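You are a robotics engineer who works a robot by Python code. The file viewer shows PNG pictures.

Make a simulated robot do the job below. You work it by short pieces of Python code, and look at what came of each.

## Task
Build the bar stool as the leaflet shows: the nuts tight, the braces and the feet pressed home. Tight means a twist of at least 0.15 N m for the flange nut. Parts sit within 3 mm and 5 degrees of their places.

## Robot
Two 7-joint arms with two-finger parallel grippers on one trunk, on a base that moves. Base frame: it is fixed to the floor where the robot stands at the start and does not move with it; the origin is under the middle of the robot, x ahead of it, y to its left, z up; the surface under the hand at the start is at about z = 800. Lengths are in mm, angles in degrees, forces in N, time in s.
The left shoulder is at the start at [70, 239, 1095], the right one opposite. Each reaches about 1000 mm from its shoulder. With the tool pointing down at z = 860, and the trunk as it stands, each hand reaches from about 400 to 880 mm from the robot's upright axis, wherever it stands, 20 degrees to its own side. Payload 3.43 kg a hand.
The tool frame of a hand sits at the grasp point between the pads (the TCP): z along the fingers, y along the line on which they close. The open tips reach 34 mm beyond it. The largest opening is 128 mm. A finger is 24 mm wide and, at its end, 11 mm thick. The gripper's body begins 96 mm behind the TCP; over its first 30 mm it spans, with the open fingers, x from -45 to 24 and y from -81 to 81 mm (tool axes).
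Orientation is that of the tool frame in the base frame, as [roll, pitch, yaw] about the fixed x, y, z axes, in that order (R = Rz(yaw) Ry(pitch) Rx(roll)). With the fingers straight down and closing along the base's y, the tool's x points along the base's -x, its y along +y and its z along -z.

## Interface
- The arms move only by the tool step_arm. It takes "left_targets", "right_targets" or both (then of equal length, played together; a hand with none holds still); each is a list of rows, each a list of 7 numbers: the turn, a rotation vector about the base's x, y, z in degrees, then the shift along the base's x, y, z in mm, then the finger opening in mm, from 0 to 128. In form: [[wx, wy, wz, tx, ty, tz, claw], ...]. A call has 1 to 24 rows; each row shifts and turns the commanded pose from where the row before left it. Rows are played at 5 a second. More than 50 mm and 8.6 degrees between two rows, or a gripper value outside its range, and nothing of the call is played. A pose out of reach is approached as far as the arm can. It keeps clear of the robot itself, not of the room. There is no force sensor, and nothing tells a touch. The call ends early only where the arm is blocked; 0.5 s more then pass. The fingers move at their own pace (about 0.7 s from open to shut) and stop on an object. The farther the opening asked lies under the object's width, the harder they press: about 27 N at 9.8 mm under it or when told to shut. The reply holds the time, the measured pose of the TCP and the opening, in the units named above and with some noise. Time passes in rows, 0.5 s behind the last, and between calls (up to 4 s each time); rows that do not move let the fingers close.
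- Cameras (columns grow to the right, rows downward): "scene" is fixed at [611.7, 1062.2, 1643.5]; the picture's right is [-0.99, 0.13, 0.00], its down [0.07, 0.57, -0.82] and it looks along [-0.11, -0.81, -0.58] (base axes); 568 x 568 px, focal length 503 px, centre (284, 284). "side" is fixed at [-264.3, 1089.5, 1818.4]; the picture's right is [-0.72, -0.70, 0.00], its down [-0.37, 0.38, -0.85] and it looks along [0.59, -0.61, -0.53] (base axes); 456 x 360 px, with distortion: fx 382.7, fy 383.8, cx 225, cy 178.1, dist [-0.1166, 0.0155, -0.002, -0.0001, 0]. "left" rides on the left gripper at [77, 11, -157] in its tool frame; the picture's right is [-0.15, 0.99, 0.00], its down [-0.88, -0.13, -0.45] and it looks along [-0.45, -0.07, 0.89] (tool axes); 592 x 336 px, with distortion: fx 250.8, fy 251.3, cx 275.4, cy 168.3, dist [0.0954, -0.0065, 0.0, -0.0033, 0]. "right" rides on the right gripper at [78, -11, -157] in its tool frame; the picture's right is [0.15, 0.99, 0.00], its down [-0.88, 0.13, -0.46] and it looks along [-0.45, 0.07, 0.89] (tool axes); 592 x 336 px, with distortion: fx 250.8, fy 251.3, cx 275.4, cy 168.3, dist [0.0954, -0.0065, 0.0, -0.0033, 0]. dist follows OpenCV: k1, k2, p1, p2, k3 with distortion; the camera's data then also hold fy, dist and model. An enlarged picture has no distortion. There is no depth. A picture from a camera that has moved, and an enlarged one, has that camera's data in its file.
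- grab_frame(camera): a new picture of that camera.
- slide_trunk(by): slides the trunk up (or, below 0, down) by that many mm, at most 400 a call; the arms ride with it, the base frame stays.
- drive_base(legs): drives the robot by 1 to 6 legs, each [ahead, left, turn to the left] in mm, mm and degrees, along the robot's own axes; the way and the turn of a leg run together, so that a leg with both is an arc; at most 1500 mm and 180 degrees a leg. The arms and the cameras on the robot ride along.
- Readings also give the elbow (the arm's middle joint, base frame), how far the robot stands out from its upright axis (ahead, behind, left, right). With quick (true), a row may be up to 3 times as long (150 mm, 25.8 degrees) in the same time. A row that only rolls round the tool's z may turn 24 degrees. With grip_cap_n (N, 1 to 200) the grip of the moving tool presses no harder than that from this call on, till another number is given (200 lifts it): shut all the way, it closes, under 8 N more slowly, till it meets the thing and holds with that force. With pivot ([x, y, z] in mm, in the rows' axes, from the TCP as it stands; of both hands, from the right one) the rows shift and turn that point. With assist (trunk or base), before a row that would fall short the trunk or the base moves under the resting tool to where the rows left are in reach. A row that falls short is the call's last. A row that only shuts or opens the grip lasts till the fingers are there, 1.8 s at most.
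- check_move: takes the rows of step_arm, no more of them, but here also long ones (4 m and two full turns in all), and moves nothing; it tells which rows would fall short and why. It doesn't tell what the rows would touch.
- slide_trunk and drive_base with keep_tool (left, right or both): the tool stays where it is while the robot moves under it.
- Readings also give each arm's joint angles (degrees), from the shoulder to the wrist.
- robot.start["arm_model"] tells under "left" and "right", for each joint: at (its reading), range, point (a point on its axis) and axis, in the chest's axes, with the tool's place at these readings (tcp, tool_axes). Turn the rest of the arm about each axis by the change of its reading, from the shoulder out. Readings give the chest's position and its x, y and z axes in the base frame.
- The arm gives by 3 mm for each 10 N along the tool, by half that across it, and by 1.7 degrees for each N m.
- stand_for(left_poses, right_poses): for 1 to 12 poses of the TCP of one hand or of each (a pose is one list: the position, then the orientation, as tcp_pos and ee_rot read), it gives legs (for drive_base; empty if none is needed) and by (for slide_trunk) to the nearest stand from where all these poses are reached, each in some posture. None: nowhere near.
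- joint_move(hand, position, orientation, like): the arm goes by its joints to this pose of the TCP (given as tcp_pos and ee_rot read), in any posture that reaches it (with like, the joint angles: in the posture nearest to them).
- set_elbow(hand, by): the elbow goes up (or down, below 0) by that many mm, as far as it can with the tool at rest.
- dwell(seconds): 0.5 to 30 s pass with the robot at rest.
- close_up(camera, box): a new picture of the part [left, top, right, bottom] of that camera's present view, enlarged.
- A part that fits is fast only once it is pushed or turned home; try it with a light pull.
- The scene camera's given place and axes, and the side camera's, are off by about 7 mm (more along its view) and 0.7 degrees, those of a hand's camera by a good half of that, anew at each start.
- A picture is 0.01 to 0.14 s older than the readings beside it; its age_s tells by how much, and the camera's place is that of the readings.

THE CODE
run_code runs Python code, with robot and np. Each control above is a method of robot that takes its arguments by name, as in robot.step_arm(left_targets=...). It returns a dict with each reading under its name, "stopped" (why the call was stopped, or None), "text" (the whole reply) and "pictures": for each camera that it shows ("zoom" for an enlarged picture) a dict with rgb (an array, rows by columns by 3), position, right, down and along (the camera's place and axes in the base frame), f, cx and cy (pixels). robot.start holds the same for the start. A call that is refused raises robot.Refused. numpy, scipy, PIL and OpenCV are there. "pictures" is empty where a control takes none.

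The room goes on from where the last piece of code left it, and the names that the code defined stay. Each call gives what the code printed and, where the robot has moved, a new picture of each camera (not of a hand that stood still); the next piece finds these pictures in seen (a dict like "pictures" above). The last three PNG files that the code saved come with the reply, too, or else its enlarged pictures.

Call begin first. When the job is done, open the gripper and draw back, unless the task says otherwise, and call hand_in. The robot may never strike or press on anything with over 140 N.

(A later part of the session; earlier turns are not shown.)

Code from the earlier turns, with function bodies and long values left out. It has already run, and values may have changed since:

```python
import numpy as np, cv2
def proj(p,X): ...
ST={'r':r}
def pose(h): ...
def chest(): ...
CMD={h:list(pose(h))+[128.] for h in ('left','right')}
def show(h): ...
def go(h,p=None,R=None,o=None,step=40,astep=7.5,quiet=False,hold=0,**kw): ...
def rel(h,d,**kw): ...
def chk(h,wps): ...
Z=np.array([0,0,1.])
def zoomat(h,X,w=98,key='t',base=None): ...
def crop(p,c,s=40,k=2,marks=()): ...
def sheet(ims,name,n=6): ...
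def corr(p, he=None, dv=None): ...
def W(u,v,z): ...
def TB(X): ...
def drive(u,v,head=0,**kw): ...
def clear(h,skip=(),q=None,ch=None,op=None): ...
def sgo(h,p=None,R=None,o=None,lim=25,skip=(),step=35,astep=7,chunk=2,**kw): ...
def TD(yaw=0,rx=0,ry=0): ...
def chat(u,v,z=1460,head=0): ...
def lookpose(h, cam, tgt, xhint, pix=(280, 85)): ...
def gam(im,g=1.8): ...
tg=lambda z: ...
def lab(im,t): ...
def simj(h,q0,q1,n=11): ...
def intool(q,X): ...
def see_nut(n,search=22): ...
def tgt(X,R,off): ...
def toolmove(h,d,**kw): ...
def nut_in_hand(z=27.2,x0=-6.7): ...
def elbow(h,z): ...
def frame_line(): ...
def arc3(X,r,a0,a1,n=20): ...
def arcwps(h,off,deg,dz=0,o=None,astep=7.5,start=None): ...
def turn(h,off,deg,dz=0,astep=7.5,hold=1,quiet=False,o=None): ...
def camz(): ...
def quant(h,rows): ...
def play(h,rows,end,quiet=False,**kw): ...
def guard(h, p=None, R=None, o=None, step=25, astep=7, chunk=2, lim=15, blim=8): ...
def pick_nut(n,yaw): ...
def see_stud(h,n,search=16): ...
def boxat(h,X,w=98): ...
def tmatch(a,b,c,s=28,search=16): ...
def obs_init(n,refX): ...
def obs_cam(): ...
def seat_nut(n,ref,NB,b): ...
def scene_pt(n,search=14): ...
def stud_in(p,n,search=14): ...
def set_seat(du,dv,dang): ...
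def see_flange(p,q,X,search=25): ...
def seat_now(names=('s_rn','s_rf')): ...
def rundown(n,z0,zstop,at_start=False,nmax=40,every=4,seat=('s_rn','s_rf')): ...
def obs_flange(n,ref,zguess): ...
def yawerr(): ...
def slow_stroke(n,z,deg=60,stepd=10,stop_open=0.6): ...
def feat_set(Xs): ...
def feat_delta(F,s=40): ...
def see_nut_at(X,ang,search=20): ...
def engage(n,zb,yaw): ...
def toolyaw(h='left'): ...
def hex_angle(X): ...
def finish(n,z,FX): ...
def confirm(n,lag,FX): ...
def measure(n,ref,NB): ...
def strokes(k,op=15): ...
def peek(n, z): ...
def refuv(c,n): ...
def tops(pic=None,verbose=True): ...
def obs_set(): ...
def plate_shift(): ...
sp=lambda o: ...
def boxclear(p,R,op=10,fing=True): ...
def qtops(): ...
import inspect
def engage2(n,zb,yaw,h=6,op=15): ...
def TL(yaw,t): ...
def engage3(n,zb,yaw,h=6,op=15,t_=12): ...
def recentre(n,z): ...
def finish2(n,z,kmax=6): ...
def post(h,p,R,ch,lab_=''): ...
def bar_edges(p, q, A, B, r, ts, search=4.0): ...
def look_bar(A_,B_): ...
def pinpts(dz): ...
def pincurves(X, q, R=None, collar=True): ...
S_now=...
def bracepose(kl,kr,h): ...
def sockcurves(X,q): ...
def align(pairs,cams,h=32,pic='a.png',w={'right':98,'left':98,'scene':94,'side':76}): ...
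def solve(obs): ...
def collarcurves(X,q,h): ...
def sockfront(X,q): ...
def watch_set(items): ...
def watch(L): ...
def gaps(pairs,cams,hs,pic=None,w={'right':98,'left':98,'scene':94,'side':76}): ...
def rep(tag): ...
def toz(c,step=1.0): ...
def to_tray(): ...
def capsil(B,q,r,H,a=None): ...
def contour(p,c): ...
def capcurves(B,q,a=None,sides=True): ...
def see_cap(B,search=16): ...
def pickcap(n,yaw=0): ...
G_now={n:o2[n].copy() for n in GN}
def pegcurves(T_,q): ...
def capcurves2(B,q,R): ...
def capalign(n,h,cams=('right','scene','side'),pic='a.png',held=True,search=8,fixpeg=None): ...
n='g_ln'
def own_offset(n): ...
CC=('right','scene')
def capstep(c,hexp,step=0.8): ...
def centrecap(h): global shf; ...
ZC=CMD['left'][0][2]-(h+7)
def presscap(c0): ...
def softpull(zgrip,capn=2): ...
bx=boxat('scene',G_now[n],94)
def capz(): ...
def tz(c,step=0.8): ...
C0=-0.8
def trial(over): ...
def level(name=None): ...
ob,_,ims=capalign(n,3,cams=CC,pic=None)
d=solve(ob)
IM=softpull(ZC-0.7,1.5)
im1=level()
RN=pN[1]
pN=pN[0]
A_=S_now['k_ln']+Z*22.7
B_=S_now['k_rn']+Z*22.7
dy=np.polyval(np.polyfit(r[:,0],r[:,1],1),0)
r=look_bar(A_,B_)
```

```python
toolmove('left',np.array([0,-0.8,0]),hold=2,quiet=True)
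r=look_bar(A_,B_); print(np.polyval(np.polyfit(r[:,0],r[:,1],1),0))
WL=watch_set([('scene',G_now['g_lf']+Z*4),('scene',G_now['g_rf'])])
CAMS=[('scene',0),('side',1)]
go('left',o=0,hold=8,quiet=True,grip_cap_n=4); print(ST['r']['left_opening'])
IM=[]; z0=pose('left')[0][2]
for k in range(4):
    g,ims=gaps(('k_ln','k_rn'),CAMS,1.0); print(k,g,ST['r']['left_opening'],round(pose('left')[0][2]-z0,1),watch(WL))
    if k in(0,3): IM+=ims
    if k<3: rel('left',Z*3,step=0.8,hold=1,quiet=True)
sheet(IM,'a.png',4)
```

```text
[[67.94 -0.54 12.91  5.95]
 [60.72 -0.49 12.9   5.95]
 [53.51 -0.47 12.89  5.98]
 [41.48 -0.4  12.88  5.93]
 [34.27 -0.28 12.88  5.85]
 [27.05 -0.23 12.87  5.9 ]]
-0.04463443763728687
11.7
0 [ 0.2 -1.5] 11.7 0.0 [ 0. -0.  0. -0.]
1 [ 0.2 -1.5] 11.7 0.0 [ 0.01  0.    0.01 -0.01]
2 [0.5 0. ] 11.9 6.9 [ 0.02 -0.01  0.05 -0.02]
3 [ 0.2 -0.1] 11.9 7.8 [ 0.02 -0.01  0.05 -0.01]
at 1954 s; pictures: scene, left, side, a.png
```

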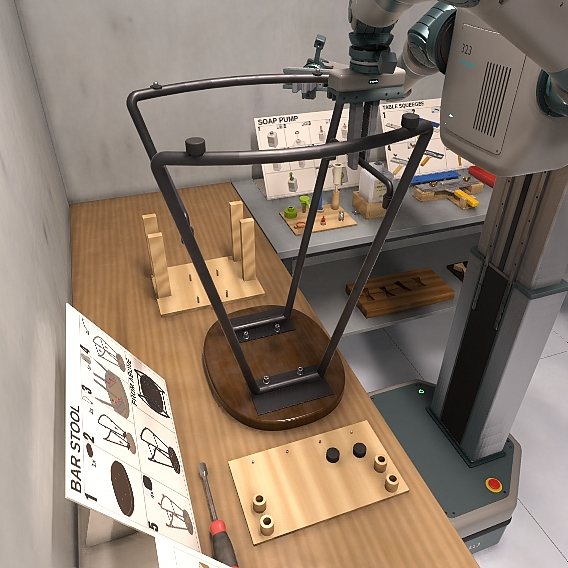

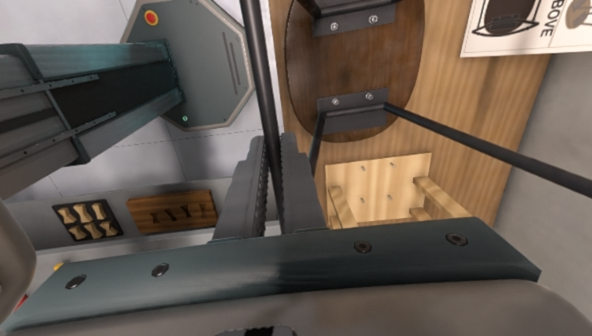

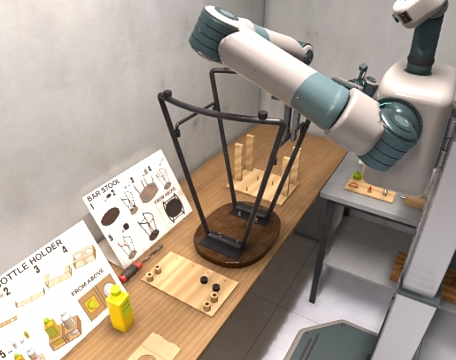

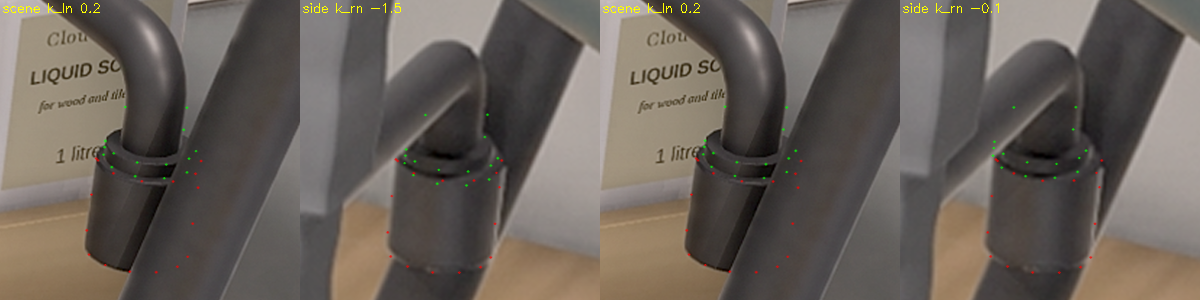

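```python
go('left',o=30,hold=3,quiet=True,grip_cap_n=200)
rel('left',Z*70,step=15,quiet=True)
guard('left',W(430,83,1460),TD(-90),step=25)
guard('left',W(520,83,1510),TD(-90),step=30)
to_tray()
tcap,ims=pickcap('f2')
guard('left',W(560,450,1150),TD(0),step=35)
guard('left',W(560,450,1515),TD(0),step=35)
n='g_rn'
for y in(-75,-90,-105): post('left',G_now[n]+Z*40,TD(y),chest(),'rn %d'%y)
r=chk('left',[(W(560,270,1515),TD(-60),None),(W(500,60,1510),TD(-90),None),(G_now[n]+Z*(37+50),TD(-90),None),(G_now[n]+Z*(37-16),TD(-90),None)])
sheet(ims,'a.png',2)
```

```text
at [ 430.38   83.42 1458.3 ] err [ 0.38  0.42 -1.7 ] hand (122.6, 'house') arm (160, 'upper', 'A') q [126.  18. -91. 112. 125. -87.   2.] elb [ 410.  420. 1694.]
at [ 518.12   83.69 1509.  ] err [-1.88  0.69 -1.  ] hand (145.5, 'fing') arm (157, 'upper', 'A') q [125.  16. -92.  92. 124. -96. -12.] elb [ 418.  401. 1692.]
at [ 579.1   270.42 1510.  ] err [-0.9   0.42 -0.  ] hand (69.0, 'fing') arm (169, 'upper', 'A') q [ 127.   34. -100.   91.  121. -100.   -3.] elb [ 374.  530. 1672.]
at [ 580.35  464.57 1508.3 ] err [ 0.35  1.57 -1.7 ] hand (69.0, 'fing') arm (194, 'upper', 'A') q [ 134.   50. -112.   87.  117. -104.   35.] elb [ 295.  624. 1652.]
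at [ 579.9   451.75 1149.9 ] err [-0.1   1.75 -0.1 ] hand (77.8, 'rail') arm (103, 'wrist', 'A') q [ 106.   55. -124.  104.   94.  -68.   46.] elb [ 336.  652. 1510.]
at [537.47 369.71 871.1 ] err [ 1.43  0.49 -1.3 ] hand (93.5, 'rail') arm (101, 'fore2', 'A') q [  74.   40. -124.   93.   71.  -48.   63.] elb [ 399.  574. 1343.]
cap at [534.56 369.23 807.4 ] in tool [ 1.05 -1.42 64.5 ] 5.21
cap at [536.3  368.98 807.4 ] in tool [-0.11  0.84 35.87] 3.77
cap at [537.64 369.2  807.4 ] in tool [-0.52  0.04 37.03] 3.54
opening 24.8
opening 24.8
at [ 558.43  449.35 1149.1 ] err [-1.57 -0.65 -0.9 ] hand (95.1, 'rail') arm (98, 'fore2', 'A') q [ 104.   58. -119.  108.   92.  -71.   48.] elb [ 322.  664. 1497.]
at [ 559.19  451.33 1513.8 ] err [-0.81  1.33 -1.2 ] hand (73.5, 'rail') arm (105, 'wrist', 'A') q [ 133.   51. -108.   91.  117. -106.   40.] elb [ 293.  631. 1647.]
rn -75 wf 0 m 17 [ 120.   -6.  -83.   93.  -60.   92. -154.] elb [ 438.  243. 1664.] [(116, 'upper', 'A')]
rn -75 wf 1 m 18 [126.  -5. -90.  93. 125. -86.  22.] elb [ 417.  246. 1697.] [(135, 'upper', 'A')]
rn -90 wf 0 m 11 [ 152.  -12. -118.   93.  -22.   65.  160.] elb [ 283.  202. 1807.] [(139, 'wrist', 'B')]
rn -90 wf 1 m 18 [126.  -5. -90.  93. 125. -86.   7.] elb [ 417.  246. 1697.] [(135, 'upper', 'A')]
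rn -105 wf 0 m 15 [ 143.   -8. -108.   93.  -35.   70.  156.] elb [ 336.  227. 1778.] [(139, 'wrist', 'B')]
rn -105 wf 1 m 18 [126.  -5. -90.  93. 125. -86.  -8.] elb [ 417.  246. 1697.] [(135, 'upper', 'A')]
every row is in reach
at 1998 s; pictures: scene, left, side, a.png
```

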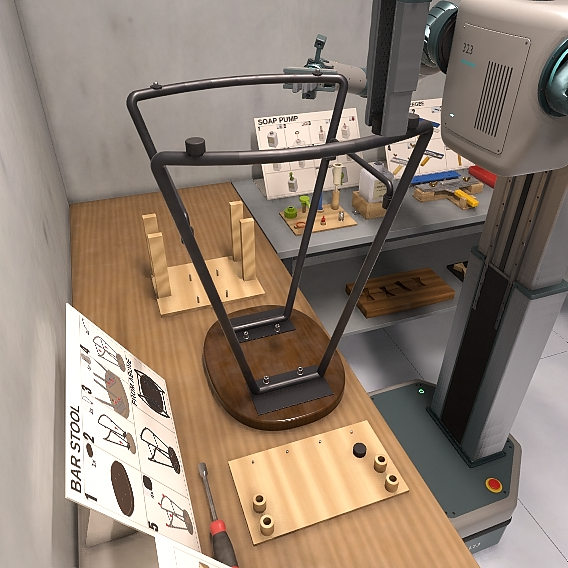

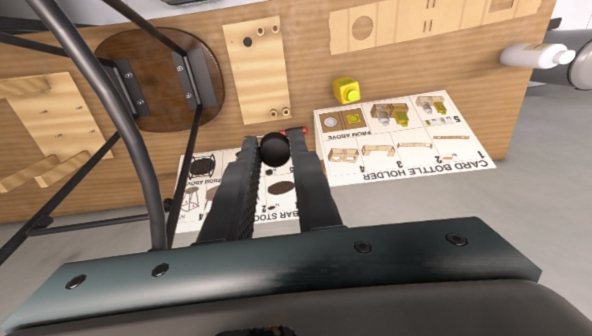

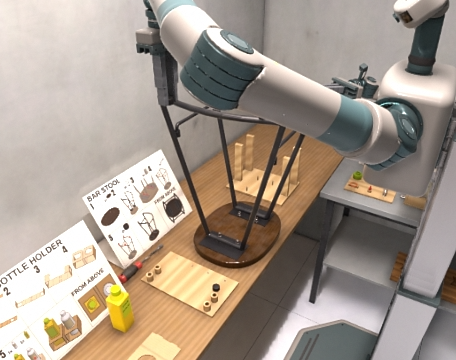

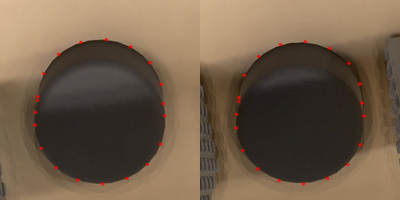

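```python
pr,Rr=lookpose('right',W(470,-385,1412),G_now[n],Z,pix=(280,75)); print(TB(pr)); r=chk('right',[(pr,Rr,None)])
sgo('right',pr,Rr,lim=30,step=25,astep=6)
guard('left',W(560,270,1515),TD(-60),step=30,astep=6)
guard('left',W(500,60,1510),TD(-90),step=30,astep=6)
guard('left',G_now[n]+Z*(37+55),TD(-95),step=25,astep=6)
go('left',G_now[n]+Z*(37+42),step=10,hold=2,quiet=True)
d0,ims=own_offset(n); sheet(ims,'b.png',2)
go('left',G_now[n]+Z*(37+6)-d0*[.7,.7,0],step=7,hold=2,quiet=True)
ob,shf,_=capalign(n,5,cams=CC); d=solve(ob); show('left')
```

```text
[ 438.6  -222.28 1353.78]
every row is in reach
right pos [ 478.4 -119.5 1355.3] err [1.46 0.09 1.52] roterr [-0.06 -0.38  0.05] open 9.3 q [ 19.   59.9 -11.3 104.  -20.5  84.6 -75.6] elb [ 289.5 -472.8 1254. ] chestz 1449.7
   table [ 440.04 -222.52 1355.3 ] min clear (73, 'f1', 'B') now [(73, 'f1', 'B'), (83, 'f2', 'B')]
at [ 558.99  271.71 1514.6 ] err [-1.01  1.71 -0.4 ] hand (74.0, 'fing') arm (190, 'upper', 'A') q [ 126.   35.  -96.   95.  120. -102.    1.] elb [ 372.  540. 1665.]
at [ 499.41   60.05 1508.5 ] err [-0.59  0.05 -1.5 ] hand (74.0, 'fing') arm (151, 'upper', 'A') q [124.  13. -88.  93. 124. -97.  -8.] elb [ 426.  385. 1688.]
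at [ 403.18  -92.73 1504.2 ] err [ 0.07 -0.43 -1.81] hand (54.0, 'fing') arm (141, 'upper', 'A') q [128.  -5. -85.  88. 127. -92.   0.] elb [ 408.  244. 1713.]
peg in tool [ 0.36 -2.52 77.97] cap in tool [-0.61 -0.17 37.1 ] cap-peg [ 2.18 -1.21 40.87]
   right across [0.97 0.24] off -2.51 height 1.6 shift mm [ 0.7 -3.5] [4.6 3.9]
   scene across [-0.92  0.4 ] off -0.46 height 4.8 shift mm [ 0.7 -0.1] [4.7 7.1]
offset [-1.48 -4.55  0.  ] res [0. 0.]
left pos [ 412.     1.  1456.6] err [ 0.14  1.21 -0.41] roterr [ 0.03 -0.2  -0.3 ] open 24.8 q [124.8  -5.  -87.6  93.9 124.2 -86.7   3.2] elb [ 352.8  338.1 1692.6] chestz 1450.7
at 2021 s; pictures: scene, right, left, side, b.png, a.png
```

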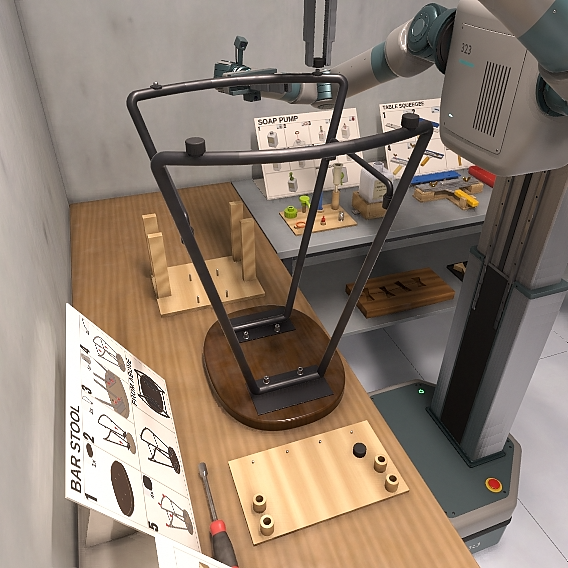

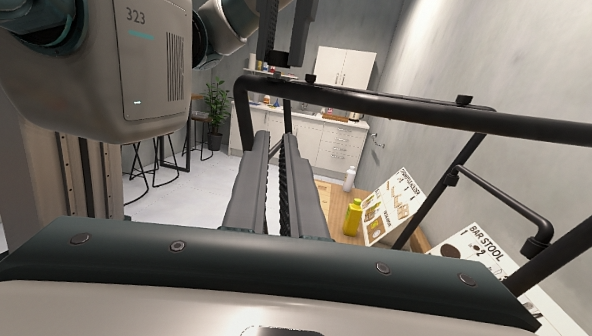

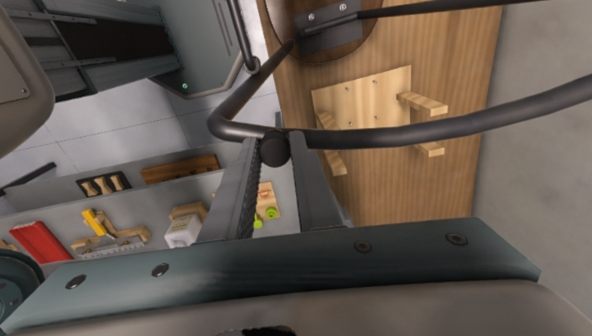

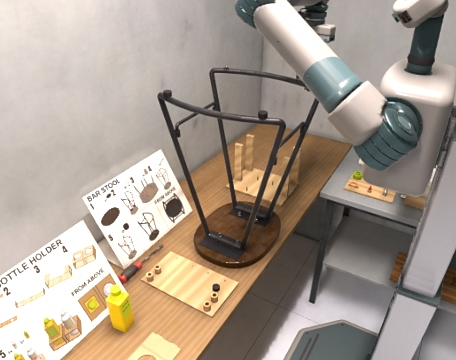

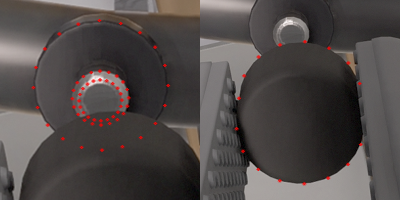

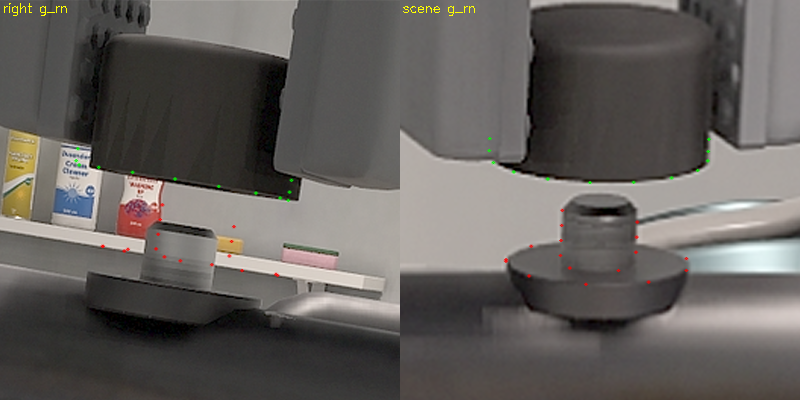

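```python
_pc=pegcurves
def pegcurves(T_,q):
    d=T_-q['position']; n_=np.cross(Z,d); n_/=np.linalg.norm(n_); f=np.cross(n_,Z); f*=-np.sign(f@d); th=np.radians(np.linspace(-80,80,10))[:,None]
    C=_pc(T_,q)+[T_+3.4*(-np.cos(th)*f+np.sin(th)*n_)]
    for s in(1,-1): C.append(np.linspace(T_+s*n_*3.5-Z*0.1,T_+s*n_*4.4-Z*1.0,3)); C.append(np.linspace(T_+s*n_*11-Z*7.3,T_+s*n_*10.6-Z*9,4))
    return C
src=inspect.getsource(capalign).replace('round(3.5*sc)','round((6.5 if cam=="right" else 3)*sc)'); exec(src)
ob,shf,_=capalign(n,5,cams=CC); d=solve(ob)
```

```text
right across [0.97 0.23] off 0.47 height 4.4 shift mm [-1.5 -0.3] [4.9 6.4]
   scene across [-0.92  0.4 ] off -0.46 height 4.8 shift mm [ 0.7 -0.1] [5.2 7.1]
offset [ 0.49 -0.02  0.  ] res [ 0. -0.]
at 2021 s; pictures: a.png
```

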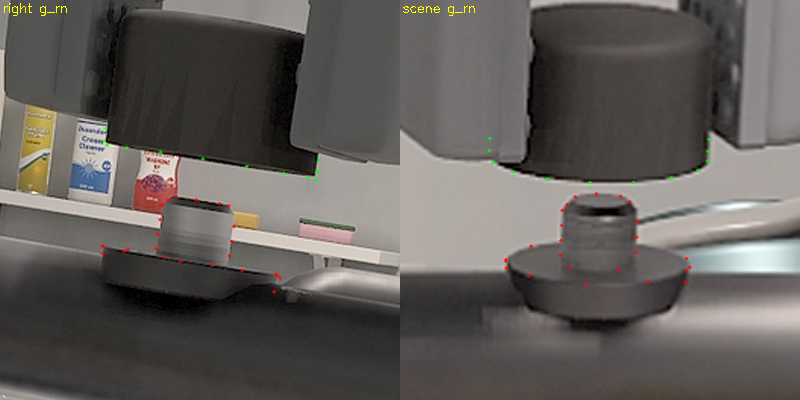

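```python
def seatcap(h):
    global ZC,bx
    d,h,IM=centrecap(h); assert np.linalg.norm(d)<0.8
    ZC=CMD['left'][0][2]-(h+7); bx=boxat('scene',G_now[n],94)
    for c in (6,4,2):
        g,wv,ims=capstep(c,c+0.3)
        if g[-1]>c+2.2 or np.abs(wv).max()>0.6: sheet(ims,'a.png',2); raise RuntimeError('stuck')
    for c in (0.5,-1,-3,-5.5,-8):
        tz(c); wv=watch(WL); print(c,capz(),round(pose('left')[0][2]-ZC,1),wv)
        if np.abs(wv).max()>0.7: print('stool moves'); break
    tz(-1.3,1.2); go('left',o=40,hold=2,quiet=True); print('released',capz())
    return IM+[level()]
WL=watch_set([('scene',G_now['g_lf']+Z*4),('scene',G_now['g_rf'])])
rel('left',-d*0.8-Z*1.5,step=1.2,hold=2,quiet=True)
IM=seatcap(3.1)
IM+=softpull(ZC-0.7,1.5)[2:]; print(capz())
go('left',o=40,hold=3,quiet=True,grip_cap_n=200); rel('left',Z*25,step=10,hold=1,quiet=True); print(capz()); IM.append(level())
sheet([cv2.resize(i,(400,400)) for i in IM],'a.png',3)
```

```text
right across [0.97 0.23] off 0.02 height 3.0 shift mm [-1.3 -0.4] [5. 7.]
   scene across [-0.92  0.4 ] off -0.21 height 3.4 shift mm [ 0.7 -0.1] [5.  6.6]
offset [ 0.1  -0.32  0.  ] res [ 0. -0.]
cmd 6 gap [5.6 5.6] off [-0.11 -0.01] tcp 5.2 stool [-0. -0. -0. -0.]
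cmd 4 gap [4.  3.9] off [-0.16  0.19] tcp 2.4 stool [-0. -0. -0. -0.]
cmd 2 gap [2.1 2.2] off [-0.43 -0.64] tcp 0.7 stool [-0. -0.  0. -0.]
0.5 1.0 -0.1 [-0.01 -0.    0.   -0.  ]
-1 0.7 -0.4 [ 0.   -0.    0.01 -0.  ]
-3 0.7 -0.4 [ 0.01 -0.01  0.02 -0.01]
-5.5 0.7 -0.5 [-0.   -0.01  0.04 -0.02]
-8 0.7 -0.5 [ 0.   -0.02  0.05 -0.02]
released 0.7
opening [25.4, 25.3, 25.7, 25.7] gap [0.2 0.3] [-0.  0.  0. -0.]
0.7
0.7
at 2043 s; pictures: scene, left, side, a.png
```

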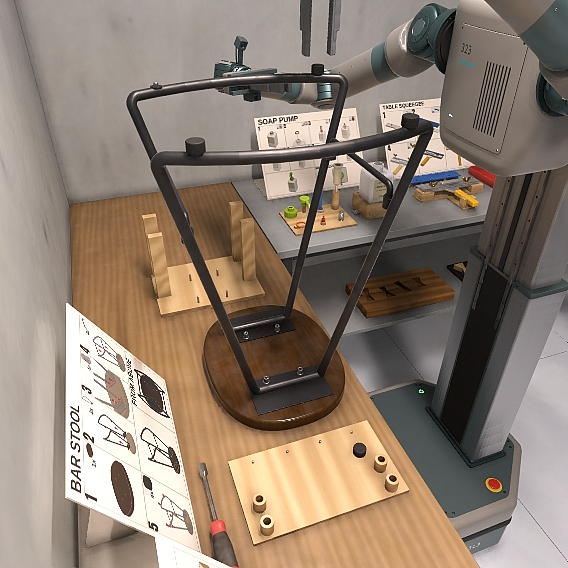

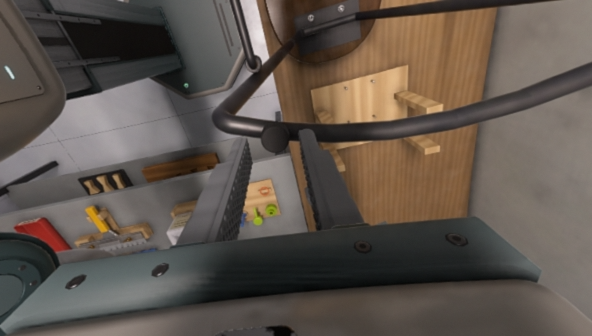

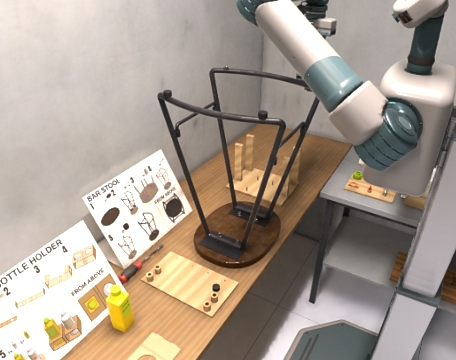

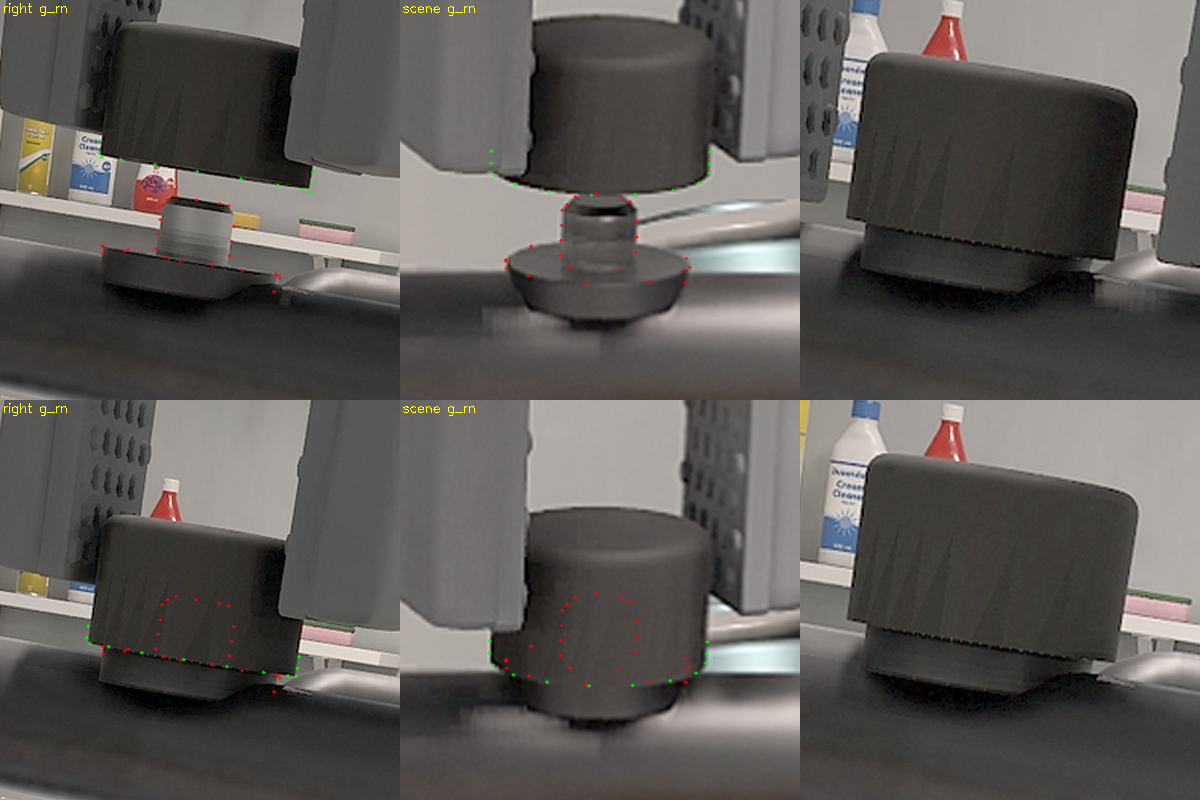

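```python
guard('left',G_now['g_rn']+Z*(37+58),TD(-95),step=20)
guard('left',W(500,60,1510),TD(-90),step=30,astep=6)
to_tray()
tcap,ims=pickcap('f1',-20)
guard('left',W(540,450,1150),TD(0),step=35)
guard('left',W(560,450,1515),TD(0),step=35)
guard('left',W(560,270,1515),TD(-60),step=30,astep=6)
guard('left',W(560,83,1515),TD(-90),step=30,astep=6)
n='g_rf'
for b in [(0,20,-20),(20,-40,-15),(30,-90,0)]:
    print(b); ch=chat(b[0],b[1],1450,b[2])
    for dz in (30,90): post('left',G_now[n]+Z*dz,TD(-90),ch,'rf')
sheet(ims,'a.png',2)
```

```text
at [ 403.3   -92.65 1508.3 ] err [ 0.19 -0.35 -0.71] hand (29.5, 'fing') arm (142, 'upper', 'A') q [128.  -5. -85.  88. 127. -92.   0.] elb [ 405.  243. 1713.]
at [ 499.6    61.34 1508.9 ] err [-0.4   1.34 -1.1 ] hand (58.2, 'fing') arm (143, 'upper', 'A') q [124.  13. -89.  93. 124. -97.  -8.] elb [ 424.  384. 1691.]
at [ 578.77  269.88 1508.8 ] err [-1.23 -0.12 -1.2 ] hand (69.0, 'fing') arm (160, 'upper', 'A') q [ 125.   34.  -96.   91.  119. -102.   -2.] elb [ 382.  531. 1660.]
at [ 579.69  462.57 1509.2 ] err [-0.31 -0.43 -0.8 ] hand (69.0, 'fing') arm (192, 'upper', 'A') q [ 132.   50. -108.   88.  115. -106.   37.] elb [ 302.  627. 1641.]
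at [ 579.08  450.4  1148.9 ] err [-0.92  0.4  -1.1 ] hand (77.8, 'rail') arm (105, 'fore2', 'A') q [ 104.   56. -120.  105.   93.  -70.   46.] elb [ 333.  657. 1499.]
at [482.77 375.88 870.1 ] err [ 1.24 -0.21 -2.3 ] hand (83.5, 'rail') arm (101, 'fore2', 'A') q [  72.   45. -124.  103.   62.  -50.   52.] elb [ 374.  602. 1337.]
cap at [483.23 375.21 807.4 ] in tool [ 0.18 -0.91 63.95] 3.97
cap at [481.76 375.12 807.4 ] in tool [-0.87 -0.26 37.75] 3.11
cap at [481.29 376.26 807.4 ] in tool [ 0.36 -0.03 37.04] 3.3
opening 24.8
opening 24.8
at [ 539.78  450.3  1149.1 ] err [-0.22  0.3  -0.9 ] hand (82.3, 'rail') arm (104, 'fore2', 'A') q [ 100.   61. -114.  112.   89.  -74.   50.] elb [ 307.  678. 1483.]
at [ 558.56  449.01 1513.2 ] err [-1.44 -0.99 -1.8 ] hand (73.5, 'rail') arm (106, 'wrist', 'A') q [ 132.   51. -105.   92.  116. -107.   40.] elb [ 297.  633. 1639.]
at [ 559.41  269.97 1513.5 ] err [-0.59 -0.03 -1.5 ] hand (74.0, 'fing') arm (186, 'upper', 'A') q [ 125.   36.  -94.   95.  120. -103.    1.] elb [ 378.  540. 1658.]
at [ 561.74   80.24 1513.6 ] err [ 1.74 -2.76 -1.4 ] hand (74.0, 'fing') arm (142, 'upper', 'A') q [ 121.   14.  -89.   84.  120. -101.  -17.] elb [ 436.  384. 1671.]
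(0, 20, -20)
rf wf 0 m 25 [ 122.   15. -120.   60.  -53.   90.  147.] elb [ 520.  176. 1661.] [(73, 'upper', 'A')]
rf wf 1 m 25 [ 122.   15. -120.   60.  127.  -90.  -33.] elb [ 520.  176. 1661.] [(73, 'upper', 'A')]
rf wf 0 m 20 [ 127.   11. -124.   52.  -47.   95.  141.] elb [ 499.  154. 1690.] [(86, 'upper', 'A')]
rf wf 1 m 20 [ 127.   11. -124.   52.  133.  -95.  -39.] elb [ 499.  154. 1690.] [(86, 'upper', 'A')]
(20, -40, -15)
rf wf 0 m 26 [ 124.   17. -119.   67.  -53.   88.  146.] elb [ 519.  175. 1672.] [(86, 'upper', 'A')]
rf wf 1 m 27 [ 124.   17. -119.   67.  127.  -88.  -34.] elb [ 519.  175. 1672.] [(86, 'upper', 'A')]
rf wf 0 m 23 [ 129.   13. -124.   60.  -46.   92.  141.] elb [ 497.  154. 1704.] [(99, 'upper', 'A')]
rf wf 1 m 23 [ 129.   13. -124.   60.  134.  -92.  -39.] elb [ 497.  154. 1704.] [(99, 'upper', 'A')]
(30, -90, 0)
rf wf 0 m 25 [ 122.    2. -118.   55.  -49.   89.  135.] elb [ 473.  133. 1664.] [(119, 'upper', 'A')]
rf wf 1 m 25 [ 122.    2. -118.   55.  131.  -89.  -45.] elb [ 473.  133. 1664.] [(119, 'upper', 'A')]
rf wf 0 m 20 [ 127.   -3. -124.   46.  -41.   94.  129.] elb [ 454.  103. 1690.] [(137, 'upper', 'A')]
rf wf 1 m 20 [ 127.   -3. -124.   46.  139.  -94.  -51.] elb [ 454.  103. 1690.] [(137, 'upper', 'A')]
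at 2099 s; pictures: scene, left, side, a.png
```

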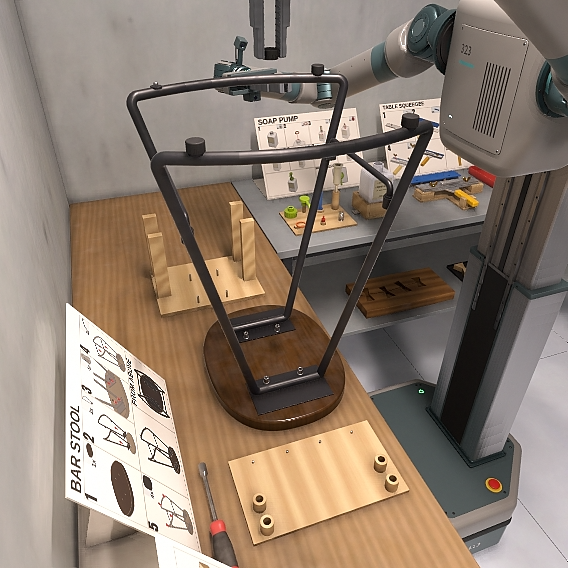

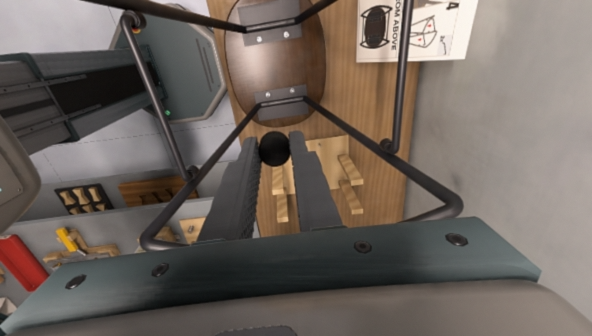

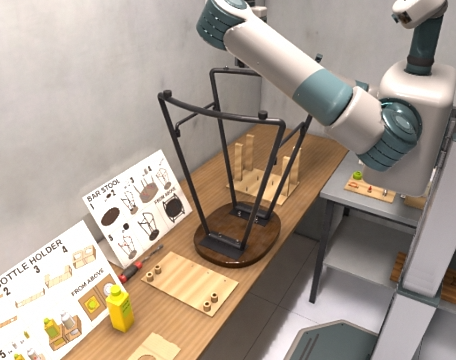

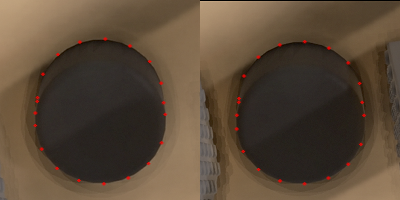

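```python
drive(25,-80,0)
print(TB(pose('left')[0]),TB(pose('right')[0]),clear('left'),clear('right'))
pr,Rr=lookpose('right',W(480,-420,1412),G_now[n],Z,pix=(280,75)); print(TB(pr)); r=chk('right',[(pr,Rr,None)])
sgo('right',pr,Rr,lim=30,step=25,astep=6)
guard('left',G_now[n]+Z*(37+55),TD(-90),step=25,astep=6)
go('left',G_now[n]+Z*(37+42),step=10,hold=2,quiet=True)
d0,ims=own_offset(n); sheet(ims,'b.png',2)
assert np.linalg.norm(d0[:2])<4
go('left',G_now[n]+Z*(37+6.5)-d0*[.7,.7,0],step=7,hold=2,quiet=True)
ob,shf,_=capalign(n,5.5,cams=CC); d=solve(ob); show('left')
```

```text
stopped None base [ 20.68 -81.4    0.  ] 0.3999999999999986
[ 581.45  -73.14 1514.2 ] [ 463.64 -379.96 1353.7 ] [(80, 'f1', 'B'), (80, 'f2', 'B')] [(220, 'f1', 'B'), (228, 'f2', 'B')]
[ 583.92 -291.05 1353.46]
every row is in reach
right pos [ 633.5 -157.  1355.9] err [-0.39 -2.55  2.44] roterr [ 0.09 -0.03 -0.14] open 9.3 q [ 19.1  64.7 -25.  128.  -47.   10.1 -63.3] elb [ 341.3 -638.6 1274.4] chestz 1449.9
   table [ 582.97 -293.45 1355.9 ] min clear (129, 'f2', 'B') now [(129, 'f2', 'B'), (142, 'f1', 'B')]
at [ 729.41  -90.34 1507.6 ] err [2.26 0.63 1.62] hand (54.0, 'fing') arm (104, 'upper', 'A') q [ 116.   -2.  -92.   42.  109. -107.  -44.] elb [ 480.  116. 1636.]
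peg in tool [ 0.5  -2.48 78.61] cap in tool [-0.01 -0.31 37.1 ] cap-peg [ 2.16 -0.66 41.51]
   right across [ 0.8 -0.6] off 0.37 height 6.4 shift mm [-1.2 -1.1] [6.9 7.3]
   scene across [-0.99  0.11] off -0.60 height 6.7 shift mm [ 0.7 -0.1] [5.  6.8]
offset [0.62 0.22 0.  ] res [-0.  0.]
left pos [ 727.2   72.7 1457.9] err [-0.46  0.2   0.42] roterr [ 0.02 -0.1   0.1 ] open 24.8 q [ 112.8    2.3  -93.    52.3  109.3 -101.9  -38.8] elb [ 444.1  251.8 1616.9] chestz 1450.3
at 2113 s; pictures: scene, right, left, side, b.png, a.png
```

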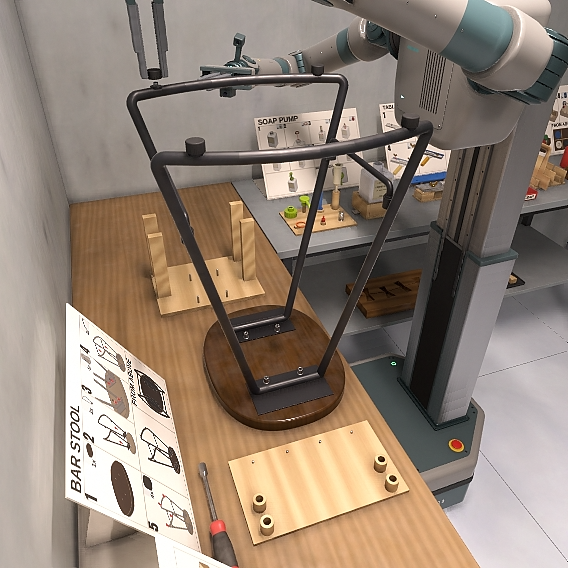

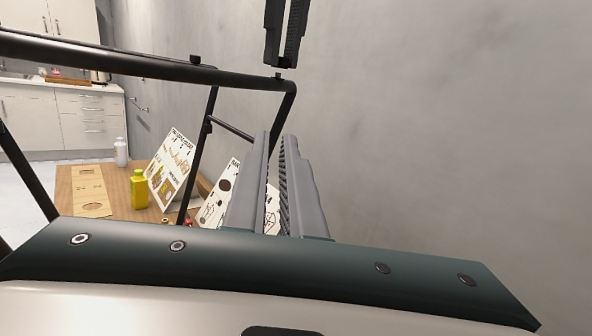

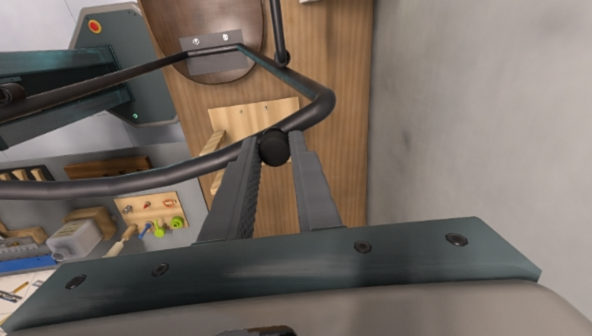

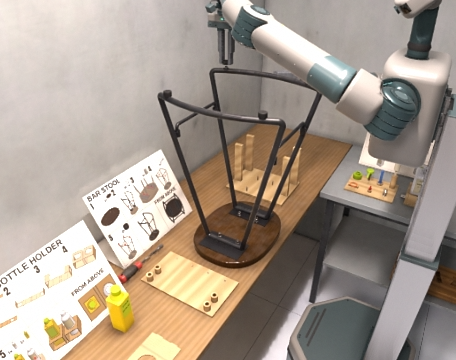

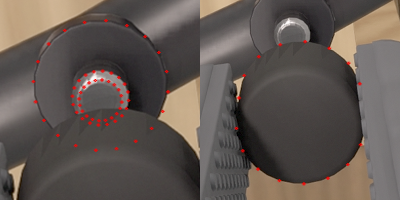

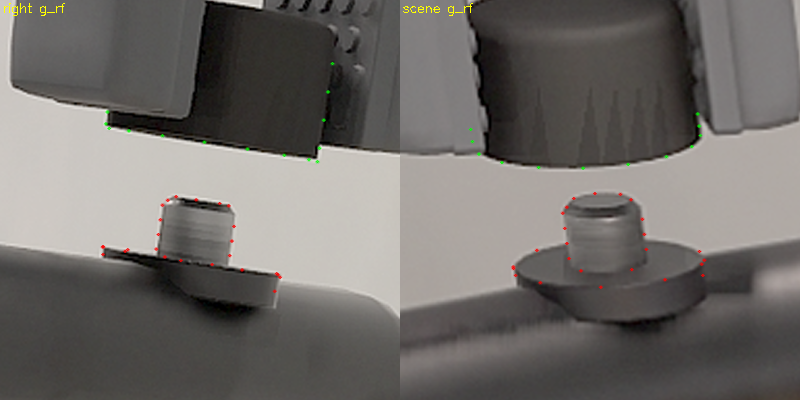

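```python
WL=watch_set([('scene',G_now['g_lf']+Z*4),('scene',G_now['g_ln']+Z*4)])
rel('left',-d*0.8-Z*3,step=1.2,hold=2,quiet=True)
IM=seatcap(3.5)
IM+=softpull(ZC-0.7,1.5)[2:]; print(capz())
go('left',o=40,hold=3,quiet=True,grip_cap_n=200); rel('left',Z*25,step=10,hold=1,quiet=True); print(capz()); IM.append(level())
sheet([cv2.resize(i,(400,400)) for i in IM],'a.png',3)
```

```text
right across [ 0.8 -0.6] off -0.11 height 3.6 shift mm [-0.9 -0.9] [7.  7.5]
   scene across [-0.99  0.11] off 0.11 height 3.8 shift mm [ 0.7 -0.1] [5.  6.5]
offset [-0.1   0.05  0.  ] res [ 0. -0.]
cmd 6 gap [6.7 6.6] off [0.08 0.55] tcp 7.2 stool [ 0.   -0.    0.04 -0.01]
cmd 4 gap [4.2 4.2] off [0.5  0.03] tcp 3.7 stool [-0.   -0.    0.09 -0.02]
cmd 2 gap [2.6 2.5] off [0.58 0.59] tcp 3.0 stool [-0.   -0.    0.05 -0.01]
0.5 0.9 1.7 [ 0.   -0.    0.05 -0.01]
-1 0.6 1.3 [ 0.   -0.    0.18  0.02]
-3 0.6 1.3 [-0.   -0.    0.54 -0.02]
-5.5 0.6 1.3 [-0.01 -0.01  0.81 -0.02]
stool moves
released 0.6
opening [25.3, 25.7, 25.6, 25.8] gap [0.3 0.2] [ 0.01  0.    0.05 -0.01]
0.6
0.6
at 2134 s; pictures: scene, left, side, a.png
```

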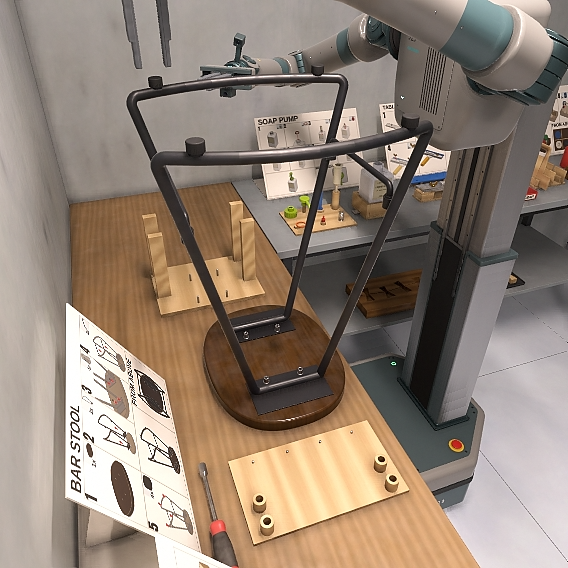

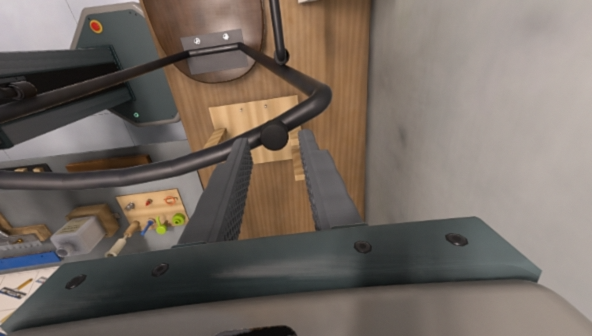

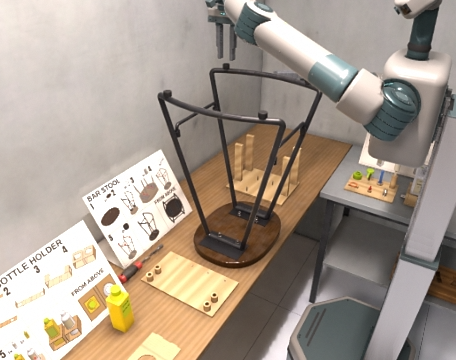

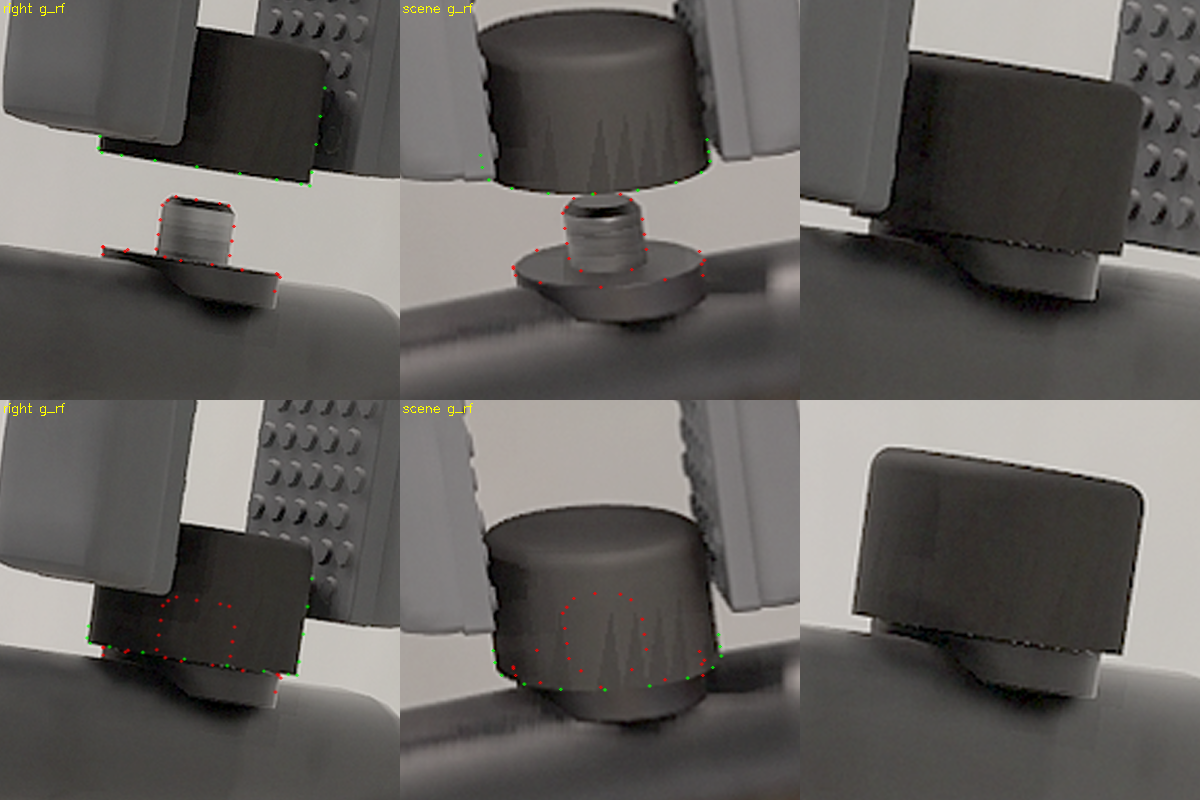

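```python
guard('left',G_now['g_rf']+Z*(37+58),TD(-90),step=20)
n='g_lf'
guard('left',G_now[n]+Z*(37+58),TD(-90),step=30)
go('left',G_now[n]+Z*(37-7+28),step=12,hold=2,quiet=True)
t,im=see_cap(G_now[n]-Z*6.7); R=CMD['left'][1]
rel('left',(R@t)*[.8,.8,0],step=3,hold=1,quiet=True); rel('left',-Z*(t[2]-37.2),step=7,hold=2,quiet=True)
t,im2=see_cap(G_now[n]-Z*6.7,10)
if abs(t[1])>0.5: toolmove('left',np.array([0,t[1]*0.8,0]),hold=2,quiet=True); t,im2=see_cap(G_now[n]-Z*6.7,10)
shf={'right':np.zeros(2),'scene':np.array([-0.3,-0.2])*503*6/700}; bx=boxat('scene',G_now[n],94); print(capz())
WL=watch_set([('scene',G_now['g_rf']+Z*4)])
sheet([im,im2],'b.png',2)
assert abs(t[1])<1.2 and abs(t[0])<3
IM=softpull(CMD['left'][0][2],1.5); print(capz())
go('left',o=40,hold=3,quiet=True,grip_cap_n=200); rel('left',Z*25,step=10,hold=1,quiet=True); print(capz()); IM.append(level())
sheet([cv2.resize(i,(330,330)) for i in IM],'a.png',5)
```

```text
at [ 728.67  -93.15 1509.6 ] err [ 1.52 -2.17  0.62] hand (28.1, 'fing') arm (111, 'upper', 'A') q [ 116.   -2.  -92.   42.  110. -107.  -44.] elb [ 480.  113. 1636.]
at [ 723.41  256.5  1509.  ] err [-0.57 -1.05 -0.19] hand (59.7, 'fing') arm (86, 'upper', 'A') q [ 120.   33. -100.   59.  108. -108.  -64.] elb [ 422.  368. 1632.]
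cap at [ 724.97  256.89 1407.49] in tool [ 0.25 -0.82 64.78] 3.4
cap at [ 725.41  256.95 1407.49] in tool [-0.12 -0.08 38.99] 3.52
0.5
opening [25.5, 25.5, 25.3, 25.3] gap [0.2 0.1] [-0.04  0.02]
0.5
0.5
at 2154 s; pictures: scene, left, side, b.png, a.png
```

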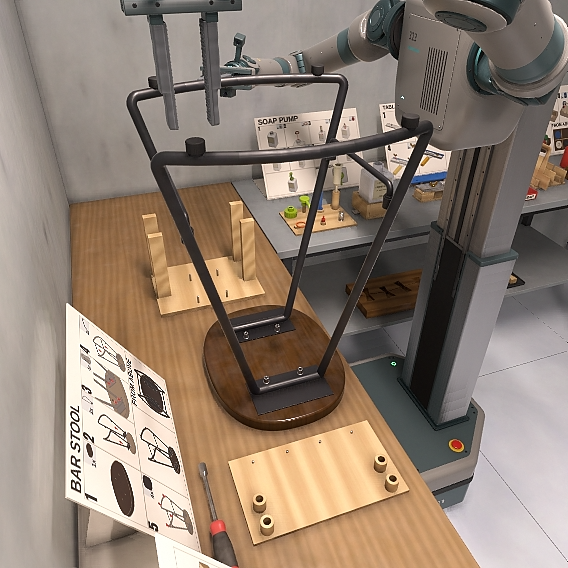

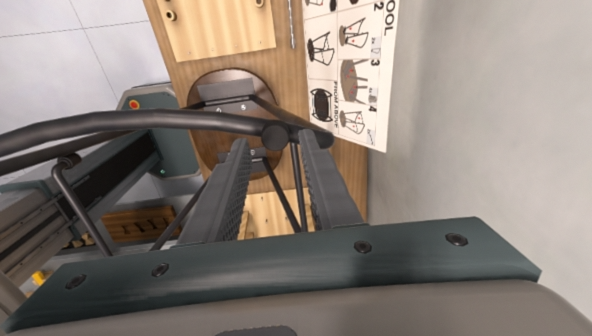

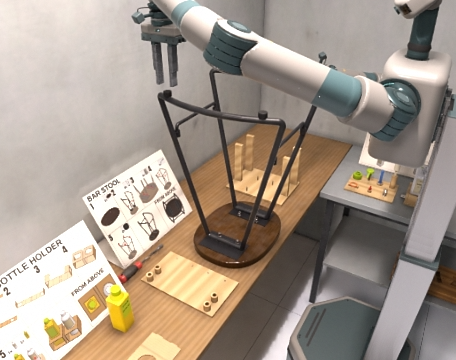

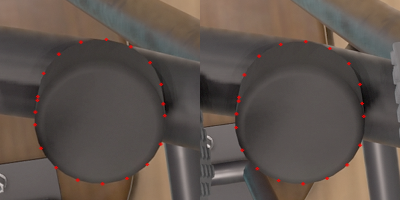

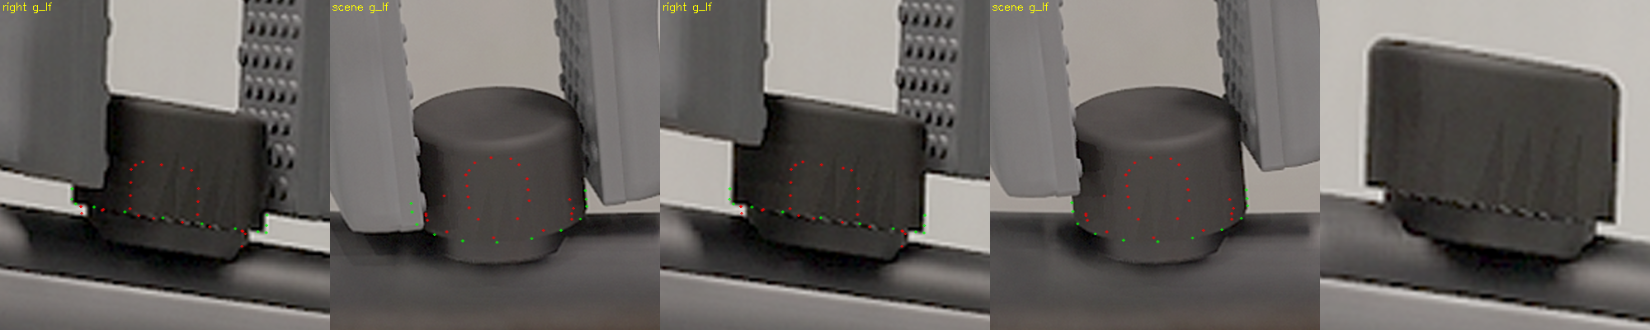

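```python
guard('left',G_now['g_lf']+Z*(37+58),TD(-90),step=20)
guard('left',W(740,83,1500),TD(-90),o=30,step=30)
pF,RF=bracepose('k_lf','k_rf',0.3)
guard('left',pF+Z*100,RF,step=25,lim=30); elbow('left',1640)
guard('left',pF+Z*30,RF,step=20,lim=30); go('left',hold=1,quiet=True)
A_=S_now['k_lf']+Z*22.7; B_=S_now['k_rf']+Z*22.7
r=look_bar(A_,B_); dy=np.polyval(np.polyfit(r[:,0],r[:,1],1),0); print(dy); assert abs(dy)<4
toolmove('left',np.array([0,dy*0.8,0]),quiet=True); rel('left',-Z*(r[:,2].mean()-12),step=8,hold=2,quiet=True)
for k in range(2):
    r=look_bar(A_,B_); dy=np.polyval(np.polyfit(r[:,0],r[:,1],1),0); print(dy)
    if abs(dy)<0.45: break
    toolmove('left',np.array([0,dy*0.9,0]),hold=2,quiet=True)
WL=watch_set([('scene',G_now['g_lf']+Z*4)])
CAMS=[('right',0),('right',1),('side',0)]
go('left',o=0,hold=8,quiet=True,grip_cap_n=2.5); print(ST['r']['left_opening'])
IM=[]; z0=pose('left')[0][2]
for k in range(4):
    g,ims=gaps(('k_lf','k_rf'),CAMS,1.0); print(k,g,ST['r']['left_opening'],round(pose('left')[0][2]-z0,1),watch(WL))
    if k in(0,3): IM+=ims
    if k<3: rel('left',Z*3,step=0.8,hold=1,quiet=True)
sheet(IM,'a.png',3)
```

```text
at [ 723.73  257.05 1508.3 ] err [-0.24 -0.51 -0.89] hand (29.5, 'fing') arm (94, 'upper', 'A') q [ 120.   33. -100.   59.  108. -108.  -64.] elb [ 426.  367. 1633.]
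at [ 740.63   81.34 1500.2 ] err [ 0.63 -1.66  0.2 ] hand (59.4, 'fing') arm (87, 'upper', 'A') q [ 118.   18.  -98.   56.  111. -105.  -51.] elb [ 467.  259. 1639.]
at [ 743.36   82.97 1400.3 ] err [ 0.4  -0.06  0.15] hand (129.4, 'fing') arm (59, 'upper', 'A') q [111.  22. -99.  67. 108. -96. -45.] elb [ 479.  292. 1590.]
elbow None [ 462.77  275.47 1639.69] [(87, 'upper', 'A'), (149, 'cam', 'A')]
at [ 742.5    82.35 1329.8 ] err [-0.46 -0.69 -0.35] hand (84.3, 'cam') arm (71, 'upper', 'A') q [ 115.   21. -119.   72.  119.  -80.  -48.] elb [ 474.  285. 1610.]
[[67.41 -2.44 45.26  5.78]
 [60.21 -2.43 45.29  5.83]
 [53.01 -2.44 45.32  5.8 ]
 [41.   -2.42 45.37  5.8 ]
 [33.8  -2.38 45.4   5.83]
 [26.59 -2.24 45.44  5.85]]
-2.21173838409825
[[68.15 -0.72 10.92  5.75]
 [60.95 -0.7  10.95  5.73]
 [53.75 -0.56 10.98  5.58]
 [41.74 -0.47 11.02  5.68]
 [34.54 -0.42 11.05  5.68]
 [27.34 -0.65 11.06  5.9 ]]
-0.3734894139260359
12.1
0 [-0.   4.1  4.1] 12.1 0.0 [-0.    0.02]
1 [0.3 3.5 4.1] 12.2 0.5 [0.02 0.02]
2 [-0.   2.5  1.5] 12.2 4.1 [0.01 0.02]
3 [0.2 3.9 4.1] 12.2 6.1 [0.01 0.01]
at 2173 s; pictures: scene, left, side, a.png
```

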